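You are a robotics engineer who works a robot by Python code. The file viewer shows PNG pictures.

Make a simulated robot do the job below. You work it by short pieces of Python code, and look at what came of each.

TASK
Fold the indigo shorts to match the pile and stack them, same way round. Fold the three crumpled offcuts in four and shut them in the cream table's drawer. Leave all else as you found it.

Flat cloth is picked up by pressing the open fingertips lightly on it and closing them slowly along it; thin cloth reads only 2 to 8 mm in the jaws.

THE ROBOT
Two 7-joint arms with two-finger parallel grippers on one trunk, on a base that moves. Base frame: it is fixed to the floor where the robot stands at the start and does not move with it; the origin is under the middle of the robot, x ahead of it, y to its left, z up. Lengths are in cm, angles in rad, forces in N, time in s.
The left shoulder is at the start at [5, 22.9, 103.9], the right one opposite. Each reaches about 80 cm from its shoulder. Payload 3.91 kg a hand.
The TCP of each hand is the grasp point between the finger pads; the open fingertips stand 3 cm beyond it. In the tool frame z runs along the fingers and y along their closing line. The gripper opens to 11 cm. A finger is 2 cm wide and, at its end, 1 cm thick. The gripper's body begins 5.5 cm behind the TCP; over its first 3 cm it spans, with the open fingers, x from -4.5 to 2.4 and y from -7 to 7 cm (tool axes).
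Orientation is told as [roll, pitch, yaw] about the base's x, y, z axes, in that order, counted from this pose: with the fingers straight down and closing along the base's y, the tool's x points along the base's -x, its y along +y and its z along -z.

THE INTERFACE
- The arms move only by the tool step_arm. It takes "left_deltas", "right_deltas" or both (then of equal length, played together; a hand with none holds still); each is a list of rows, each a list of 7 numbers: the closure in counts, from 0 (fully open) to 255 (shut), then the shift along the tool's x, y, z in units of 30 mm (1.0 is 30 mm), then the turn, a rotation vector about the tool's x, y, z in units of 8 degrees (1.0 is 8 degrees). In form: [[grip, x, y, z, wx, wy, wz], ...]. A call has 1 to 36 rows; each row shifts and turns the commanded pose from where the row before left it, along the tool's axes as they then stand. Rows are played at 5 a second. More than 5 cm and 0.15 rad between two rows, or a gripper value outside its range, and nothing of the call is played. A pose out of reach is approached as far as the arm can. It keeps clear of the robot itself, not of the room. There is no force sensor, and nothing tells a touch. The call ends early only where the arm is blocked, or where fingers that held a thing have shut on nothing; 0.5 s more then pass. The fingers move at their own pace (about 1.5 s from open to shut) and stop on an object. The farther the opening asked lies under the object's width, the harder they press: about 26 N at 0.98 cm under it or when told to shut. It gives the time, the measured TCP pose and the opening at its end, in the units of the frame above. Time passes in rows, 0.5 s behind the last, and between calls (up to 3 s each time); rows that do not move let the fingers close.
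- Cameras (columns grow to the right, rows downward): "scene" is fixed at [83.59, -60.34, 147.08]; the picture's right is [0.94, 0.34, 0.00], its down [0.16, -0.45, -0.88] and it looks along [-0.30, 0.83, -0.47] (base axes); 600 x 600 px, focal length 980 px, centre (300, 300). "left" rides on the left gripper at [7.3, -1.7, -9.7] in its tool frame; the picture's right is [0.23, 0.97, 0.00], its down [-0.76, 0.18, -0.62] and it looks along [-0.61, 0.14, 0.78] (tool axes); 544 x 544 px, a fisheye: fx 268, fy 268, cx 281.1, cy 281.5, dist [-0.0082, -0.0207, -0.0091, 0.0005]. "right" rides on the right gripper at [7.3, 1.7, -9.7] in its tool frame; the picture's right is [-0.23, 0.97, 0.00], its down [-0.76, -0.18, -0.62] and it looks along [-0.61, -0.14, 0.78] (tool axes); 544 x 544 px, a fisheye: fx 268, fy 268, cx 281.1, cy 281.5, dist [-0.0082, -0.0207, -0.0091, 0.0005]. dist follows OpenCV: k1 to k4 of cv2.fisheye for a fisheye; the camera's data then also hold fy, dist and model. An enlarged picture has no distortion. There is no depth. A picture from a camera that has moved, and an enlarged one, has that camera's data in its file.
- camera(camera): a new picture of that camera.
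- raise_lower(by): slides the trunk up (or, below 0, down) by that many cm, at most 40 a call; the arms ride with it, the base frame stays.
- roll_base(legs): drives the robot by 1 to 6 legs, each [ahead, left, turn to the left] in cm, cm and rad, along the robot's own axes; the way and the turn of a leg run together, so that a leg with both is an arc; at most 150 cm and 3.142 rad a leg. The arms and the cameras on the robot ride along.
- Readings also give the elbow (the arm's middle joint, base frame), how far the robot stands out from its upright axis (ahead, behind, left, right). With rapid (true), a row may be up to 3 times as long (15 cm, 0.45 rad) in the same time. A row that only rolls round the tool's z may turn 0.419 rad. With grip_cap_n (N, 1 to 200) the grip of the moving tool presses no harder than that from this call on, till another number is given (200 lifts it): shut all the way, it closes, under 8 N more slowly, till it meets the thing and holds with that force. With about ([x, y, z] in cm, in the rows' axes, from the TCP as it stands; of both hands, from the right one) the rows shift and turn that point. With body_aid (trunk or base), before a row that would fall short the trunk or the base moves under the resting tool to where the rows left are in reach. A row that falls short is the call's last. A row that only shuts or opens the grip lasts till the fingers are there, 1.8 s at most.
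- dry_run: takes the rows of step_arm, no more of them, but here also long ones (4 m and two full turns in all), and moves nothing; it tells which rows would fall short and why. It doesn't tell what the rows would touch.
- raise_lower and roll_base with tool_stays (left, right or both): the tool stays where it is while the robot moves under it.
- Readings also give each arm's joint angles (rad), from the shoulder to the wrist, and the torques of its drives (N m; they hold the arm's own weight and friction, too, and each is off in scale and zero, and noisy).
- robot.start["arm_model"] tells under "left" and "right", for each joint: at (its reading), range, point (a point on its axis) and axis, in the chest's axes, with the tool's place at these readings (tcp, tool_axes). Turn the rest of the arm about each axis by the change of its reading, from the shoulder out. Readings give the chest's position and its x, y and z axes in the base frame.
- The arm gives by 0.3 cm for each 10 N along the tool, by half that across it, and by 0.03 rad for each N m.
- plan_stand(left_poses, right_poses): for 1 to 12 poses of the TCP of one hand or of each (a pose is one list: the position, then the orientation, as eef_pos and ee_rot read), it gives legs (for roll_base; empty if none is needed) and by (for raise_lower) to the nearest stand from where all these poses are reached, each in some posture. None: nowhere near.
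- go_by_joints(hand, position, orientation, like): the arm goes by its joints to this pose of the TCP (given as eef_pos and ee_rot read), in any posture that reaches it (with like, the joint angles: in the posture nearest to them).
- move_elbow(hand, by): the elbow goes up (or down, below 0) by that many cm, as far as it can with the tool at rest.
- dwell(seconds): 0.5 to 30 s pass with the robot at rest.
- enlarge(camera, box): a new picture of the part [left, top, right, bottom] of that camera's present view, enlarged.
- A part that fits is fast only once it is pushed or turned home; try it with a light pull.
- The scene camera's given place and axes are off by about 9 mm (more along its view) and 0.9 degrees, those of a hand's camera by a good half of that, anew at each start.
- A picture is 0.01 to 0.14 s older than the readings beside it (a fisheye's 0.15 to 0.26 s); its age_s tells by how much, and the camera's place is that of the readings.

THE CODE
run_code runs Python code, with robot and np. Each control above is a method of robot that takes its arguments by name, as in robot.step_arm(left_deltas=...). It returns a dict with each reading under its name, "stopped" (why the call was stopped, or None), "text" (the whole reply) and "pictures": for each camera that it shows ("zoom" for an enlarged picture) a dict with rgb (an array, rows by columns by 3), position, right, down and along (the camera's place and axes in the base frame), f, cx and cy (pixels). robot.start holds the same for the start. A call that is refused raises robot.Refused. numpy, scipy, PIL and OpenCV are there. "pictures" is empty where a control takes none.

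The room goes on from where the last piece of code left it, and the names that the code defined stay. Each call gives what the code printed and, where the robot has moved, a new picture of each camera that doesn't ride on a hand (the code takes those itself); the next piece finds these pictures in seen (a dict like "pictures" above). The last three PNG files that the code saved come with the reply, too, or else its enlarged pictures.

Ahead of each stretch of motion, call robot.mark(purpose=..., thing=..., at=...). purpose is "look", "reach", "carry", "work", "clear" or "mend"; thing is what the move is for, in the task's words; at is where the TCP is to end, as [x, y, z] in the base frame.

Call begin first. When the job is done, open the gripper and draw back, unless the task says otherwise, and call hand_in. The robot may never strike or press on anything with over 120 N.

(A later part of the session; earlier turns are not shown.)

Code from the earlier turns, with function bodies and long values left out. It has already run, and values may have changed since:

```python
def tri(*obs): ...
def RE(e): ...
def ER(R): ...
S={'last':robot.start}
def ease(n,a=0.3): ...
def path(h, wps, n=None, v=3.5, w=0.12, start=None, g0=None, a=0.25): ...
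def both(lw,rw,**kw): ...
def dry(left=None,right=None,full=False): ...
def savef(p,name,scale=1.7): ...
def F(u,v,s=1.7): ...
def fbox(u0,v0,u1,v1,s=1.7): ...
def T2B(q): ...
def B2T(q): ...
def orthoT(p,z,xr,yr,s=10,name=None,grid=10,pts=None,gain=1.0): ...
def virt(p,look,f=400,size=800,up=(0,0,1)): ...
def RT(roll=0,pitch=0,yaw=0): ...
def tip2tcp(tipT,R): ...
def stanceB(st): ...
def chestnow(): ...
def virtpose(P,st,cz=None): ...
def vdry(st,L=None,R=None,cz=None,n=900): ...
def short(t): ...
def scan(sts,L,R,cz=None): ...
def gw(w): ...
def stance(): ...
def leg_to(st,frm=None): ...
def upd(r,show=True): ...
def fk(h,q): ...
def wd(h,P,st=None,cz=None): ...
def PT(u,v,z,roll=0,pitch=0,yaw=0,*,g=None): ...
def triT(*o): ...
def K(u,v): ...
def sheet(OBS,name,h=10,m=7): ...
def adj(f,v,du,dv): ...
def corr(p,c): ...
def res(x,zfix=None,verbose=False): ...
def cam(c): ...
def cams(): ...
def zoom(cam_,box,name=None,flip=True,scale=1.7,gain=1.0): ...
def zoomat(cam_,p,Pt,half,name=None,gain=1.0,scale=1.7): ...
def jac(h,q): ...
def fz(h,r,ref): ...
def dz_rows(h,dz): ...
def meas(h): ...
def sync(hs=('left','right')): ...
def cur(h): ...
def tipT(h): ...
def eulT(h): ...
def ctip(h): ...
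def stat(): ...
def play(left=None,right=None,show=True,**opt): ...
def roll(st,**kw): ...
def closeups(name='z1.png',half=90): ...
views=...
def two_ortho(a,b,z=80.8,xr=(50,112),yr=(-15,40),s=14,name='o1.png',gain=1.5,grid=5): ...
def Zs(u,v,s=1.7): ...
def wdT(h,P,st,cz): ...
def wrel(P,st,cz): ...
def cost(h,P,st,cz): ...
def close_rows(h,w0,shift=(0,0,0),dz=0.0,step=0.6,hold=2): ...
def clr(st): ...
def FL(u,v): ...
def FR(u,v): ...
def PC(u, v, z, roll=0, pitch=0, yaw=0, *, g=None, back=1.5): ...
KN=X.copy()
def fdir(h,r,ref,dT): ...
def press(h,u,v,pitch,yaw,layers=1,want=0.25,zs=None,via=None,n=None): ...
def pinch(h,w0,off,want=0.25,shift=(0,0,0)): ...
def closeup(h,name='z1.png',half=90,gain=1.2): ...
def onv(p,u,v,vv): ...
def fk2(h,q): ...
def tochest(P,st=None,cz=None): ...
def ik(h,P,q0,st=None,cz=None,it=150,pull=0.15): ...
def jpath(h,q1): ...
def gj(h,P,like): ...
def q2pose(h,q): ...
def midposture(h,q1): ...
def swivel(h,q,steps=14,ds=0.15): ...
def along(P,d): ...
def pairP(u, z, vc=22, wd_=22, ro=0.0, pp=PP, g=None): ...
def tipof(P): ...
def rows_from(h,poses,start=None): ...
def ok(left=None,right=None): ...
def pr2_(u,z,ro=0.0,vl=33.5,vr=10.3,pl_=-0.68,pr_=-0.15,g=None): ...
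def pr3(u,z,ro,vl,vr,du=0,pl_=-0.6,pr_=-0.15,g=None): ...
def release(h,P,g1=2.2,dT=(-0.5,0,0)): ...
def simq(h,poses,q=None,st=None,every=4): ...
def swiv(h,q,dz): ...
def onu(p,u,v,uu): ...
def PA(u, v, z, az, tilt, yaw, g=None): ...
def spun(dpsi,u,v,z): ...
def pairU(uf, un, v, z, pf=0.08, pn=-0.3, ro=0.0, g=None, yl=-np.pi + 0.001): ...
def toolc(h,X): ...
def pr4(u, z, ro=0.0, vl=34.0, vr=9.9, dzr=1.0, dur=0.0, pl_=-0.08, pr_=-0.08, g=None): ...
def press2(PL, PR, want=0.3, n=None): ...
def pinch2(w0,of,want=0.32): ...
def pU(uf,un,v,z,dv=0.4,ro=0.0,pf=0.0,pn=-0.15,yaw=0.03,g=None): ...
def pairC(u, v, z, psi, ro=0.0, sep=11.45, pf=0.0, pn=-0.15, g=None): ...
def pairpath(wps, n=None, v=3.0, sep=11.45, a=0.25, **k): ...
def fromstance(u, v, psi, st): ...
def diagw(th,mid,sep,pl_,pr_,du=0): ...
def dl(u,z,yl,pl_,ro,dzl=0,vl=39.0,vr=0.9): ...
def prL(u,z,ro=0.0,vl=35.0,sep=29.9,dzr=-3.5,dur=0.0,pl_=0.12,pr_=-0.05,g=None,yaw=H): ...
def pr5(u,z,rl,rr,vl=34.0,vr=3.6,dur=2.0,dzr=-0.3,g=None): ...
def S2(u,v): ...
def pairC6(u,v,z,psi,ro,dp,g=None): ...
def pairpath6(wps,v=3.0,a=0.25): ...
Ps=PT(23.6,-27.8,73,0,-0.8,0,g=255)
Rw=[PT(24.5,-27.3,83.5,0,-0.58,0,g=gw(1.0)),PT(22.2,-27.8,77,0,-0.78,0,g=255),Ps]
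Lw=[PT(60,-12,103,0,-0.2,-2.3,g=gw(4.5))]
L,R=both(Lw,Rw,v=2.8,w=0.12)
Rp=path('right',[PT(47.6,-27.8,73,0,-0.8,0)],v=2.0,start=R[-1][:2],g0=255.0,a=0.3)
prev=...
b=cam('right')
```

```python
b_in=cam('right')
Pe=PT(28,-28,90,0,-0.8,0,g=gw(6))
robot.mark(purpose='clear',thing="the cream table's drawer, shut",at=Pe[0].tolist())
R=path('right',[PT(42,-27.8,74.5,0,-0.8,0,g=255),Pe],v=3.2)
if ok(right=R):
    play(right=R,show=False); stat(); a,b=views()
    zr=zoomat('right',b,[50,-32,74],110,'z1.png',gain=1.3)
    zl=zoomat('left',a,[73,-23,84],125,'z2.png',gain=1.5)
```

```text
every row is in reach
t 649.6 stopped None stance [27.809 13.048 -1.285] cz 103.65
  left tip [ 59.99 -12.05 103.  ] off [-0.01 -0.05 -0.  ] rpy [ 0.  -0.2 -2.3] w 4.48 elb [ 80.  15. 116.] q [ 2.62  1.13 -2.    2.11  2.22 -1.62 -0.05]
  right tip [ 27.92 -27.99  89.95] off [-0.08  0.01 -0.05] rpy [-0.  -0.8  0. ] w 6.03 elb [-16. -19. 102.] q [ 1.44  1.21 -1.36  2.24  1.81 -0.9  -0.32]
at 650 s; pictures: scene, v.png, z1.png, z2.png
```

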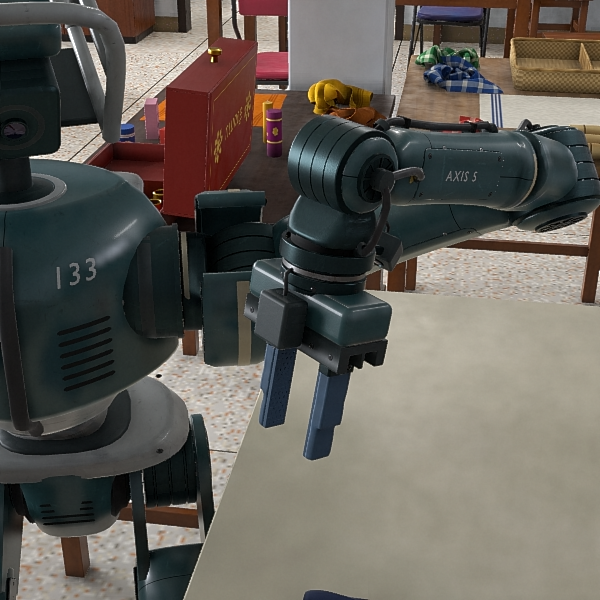

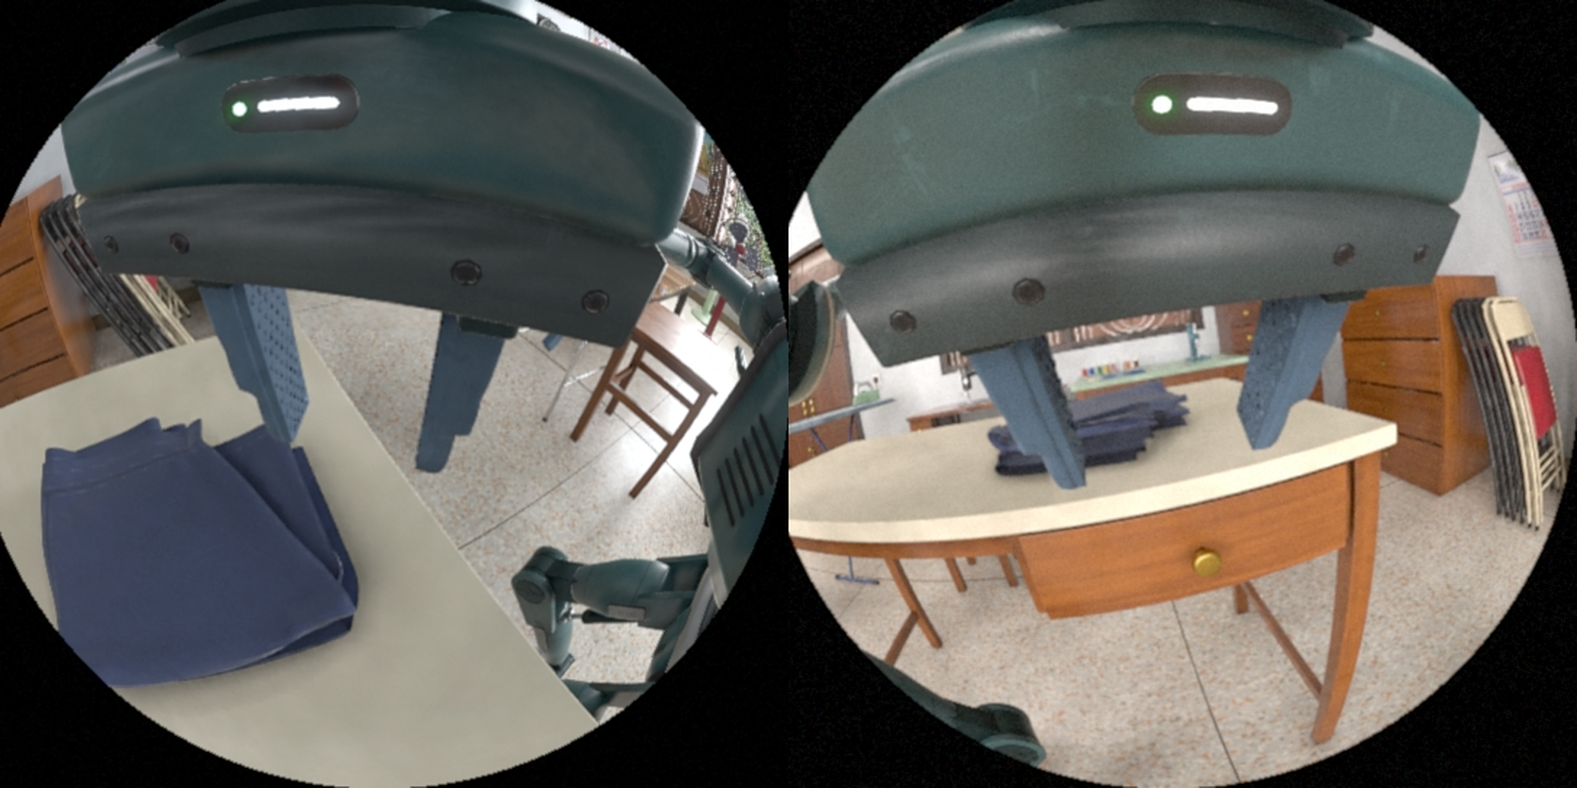

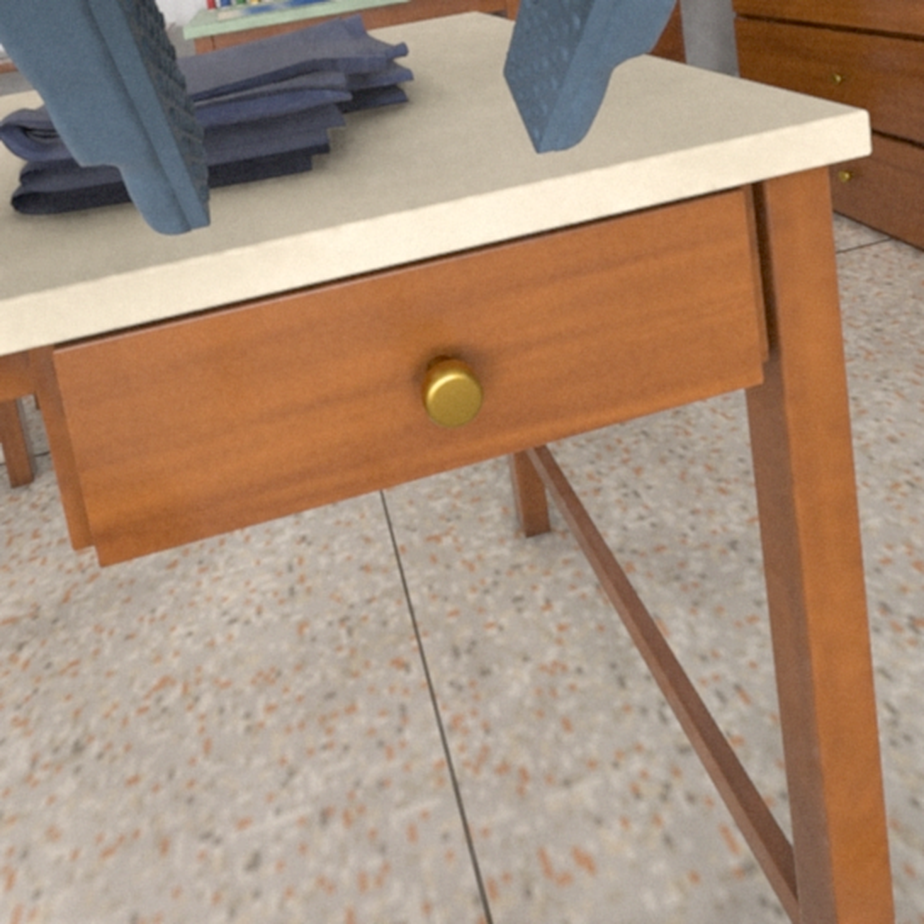

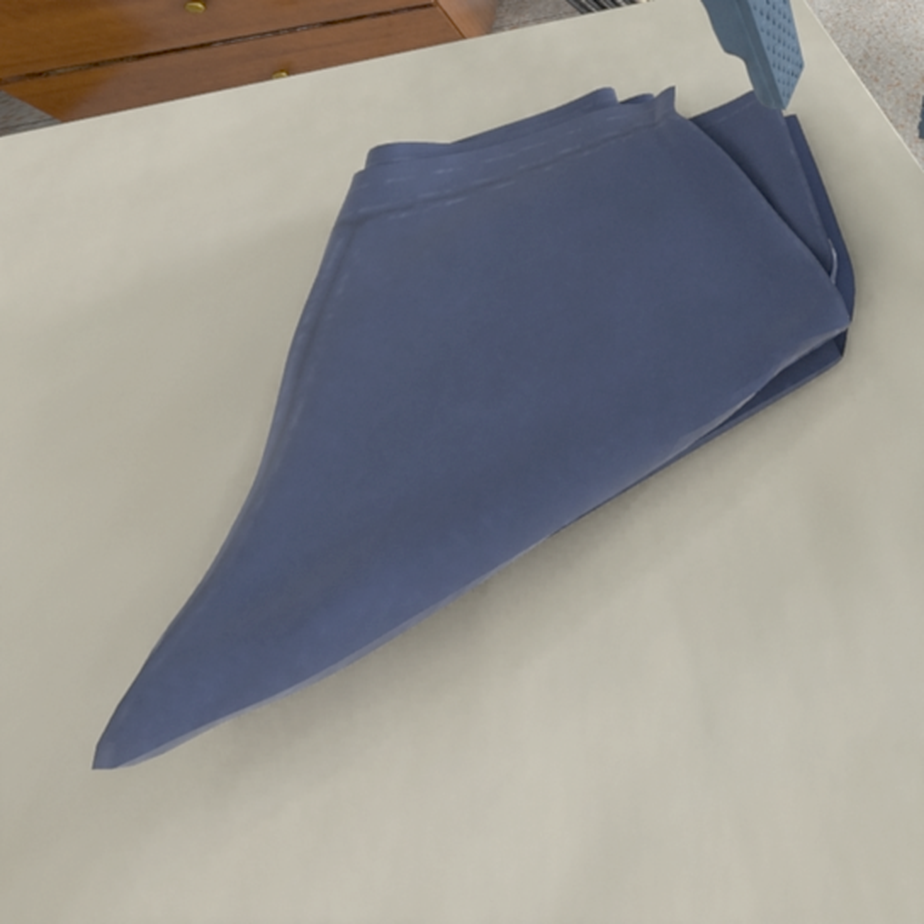

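```python
print('knob face',triT((b_in,*F(603,543)),(zr,*F(454,400))),'closed at start',KN)
print('panel top left',triT((b_in,*F(71,457)),(zr,*F(54,349))),'bottom left',triT((b_in,*F(160,714)),(zr,*F(100,566))))
print('frame bottom left',triT((b_in,*F(143,691)),(zr,*F(73,551))))
orthoT([a,zl],84.5,(50,96),(-46,-2),s=20,name='o1.png',grid=5,gain=1.5)
zs=zoomat('right',b,[70,-24,83],60,'z1.png',gain=1.6)
```

```text
knob face (array([ 46.27, -32.22,  71.79]), [0.08, 0.08]) closed at start [ 46.82 -32.47  71.45]
panel top left (array([ 49.45, -14.54,  77.11]), [0.07, 0.07]) bottom left (array([ 49.55, -14.42,  65.8 ]), [0.06, 0.06])
frame bottom left (array([ 50.93, -12.92,  66.01]), [0.17, 0.17])
at 650 s; pictures: o1.png, z1.png
```

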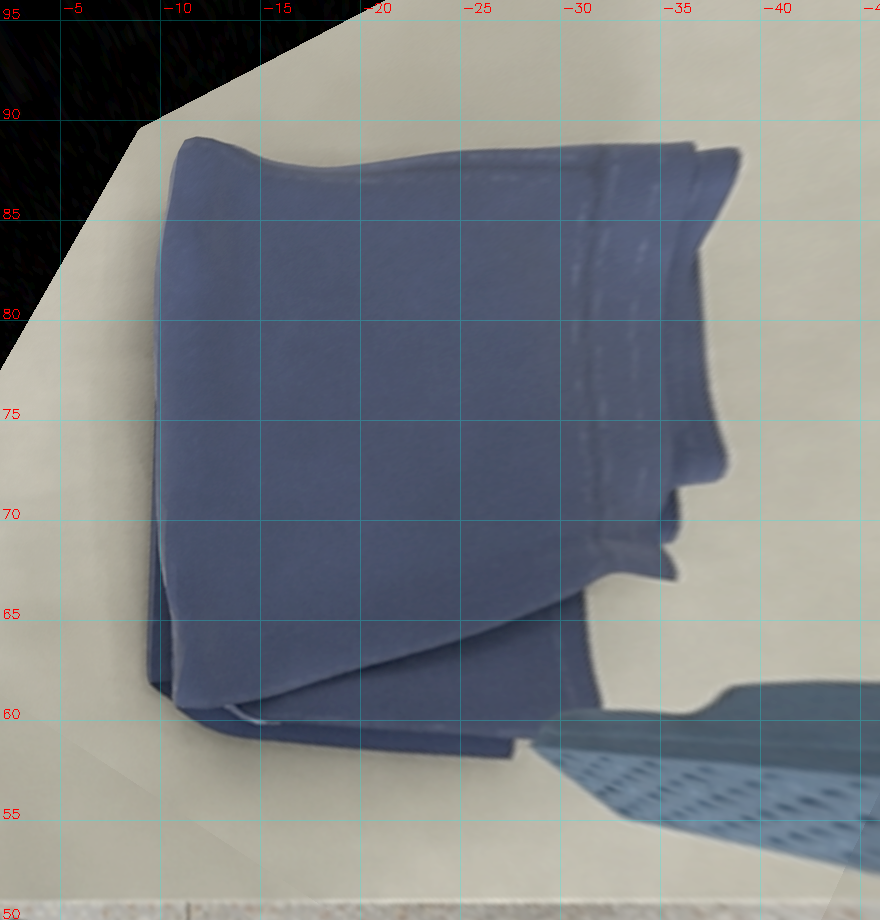

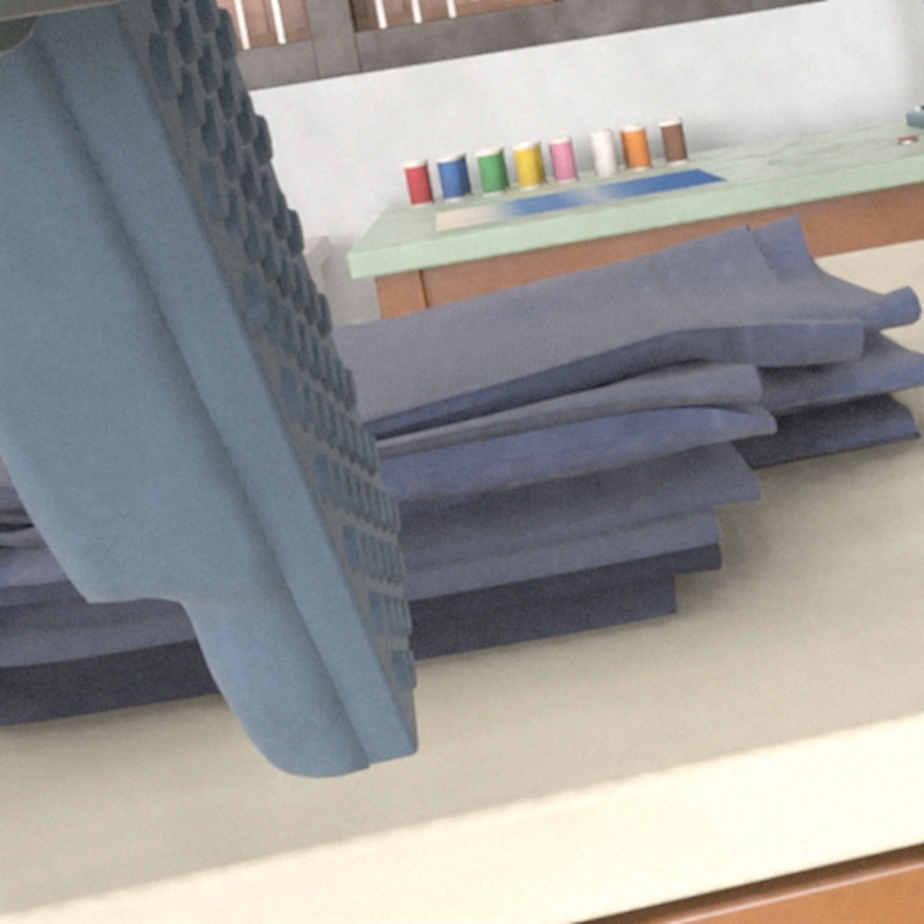

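Request:
hand_in()

```text
Handed in.
```

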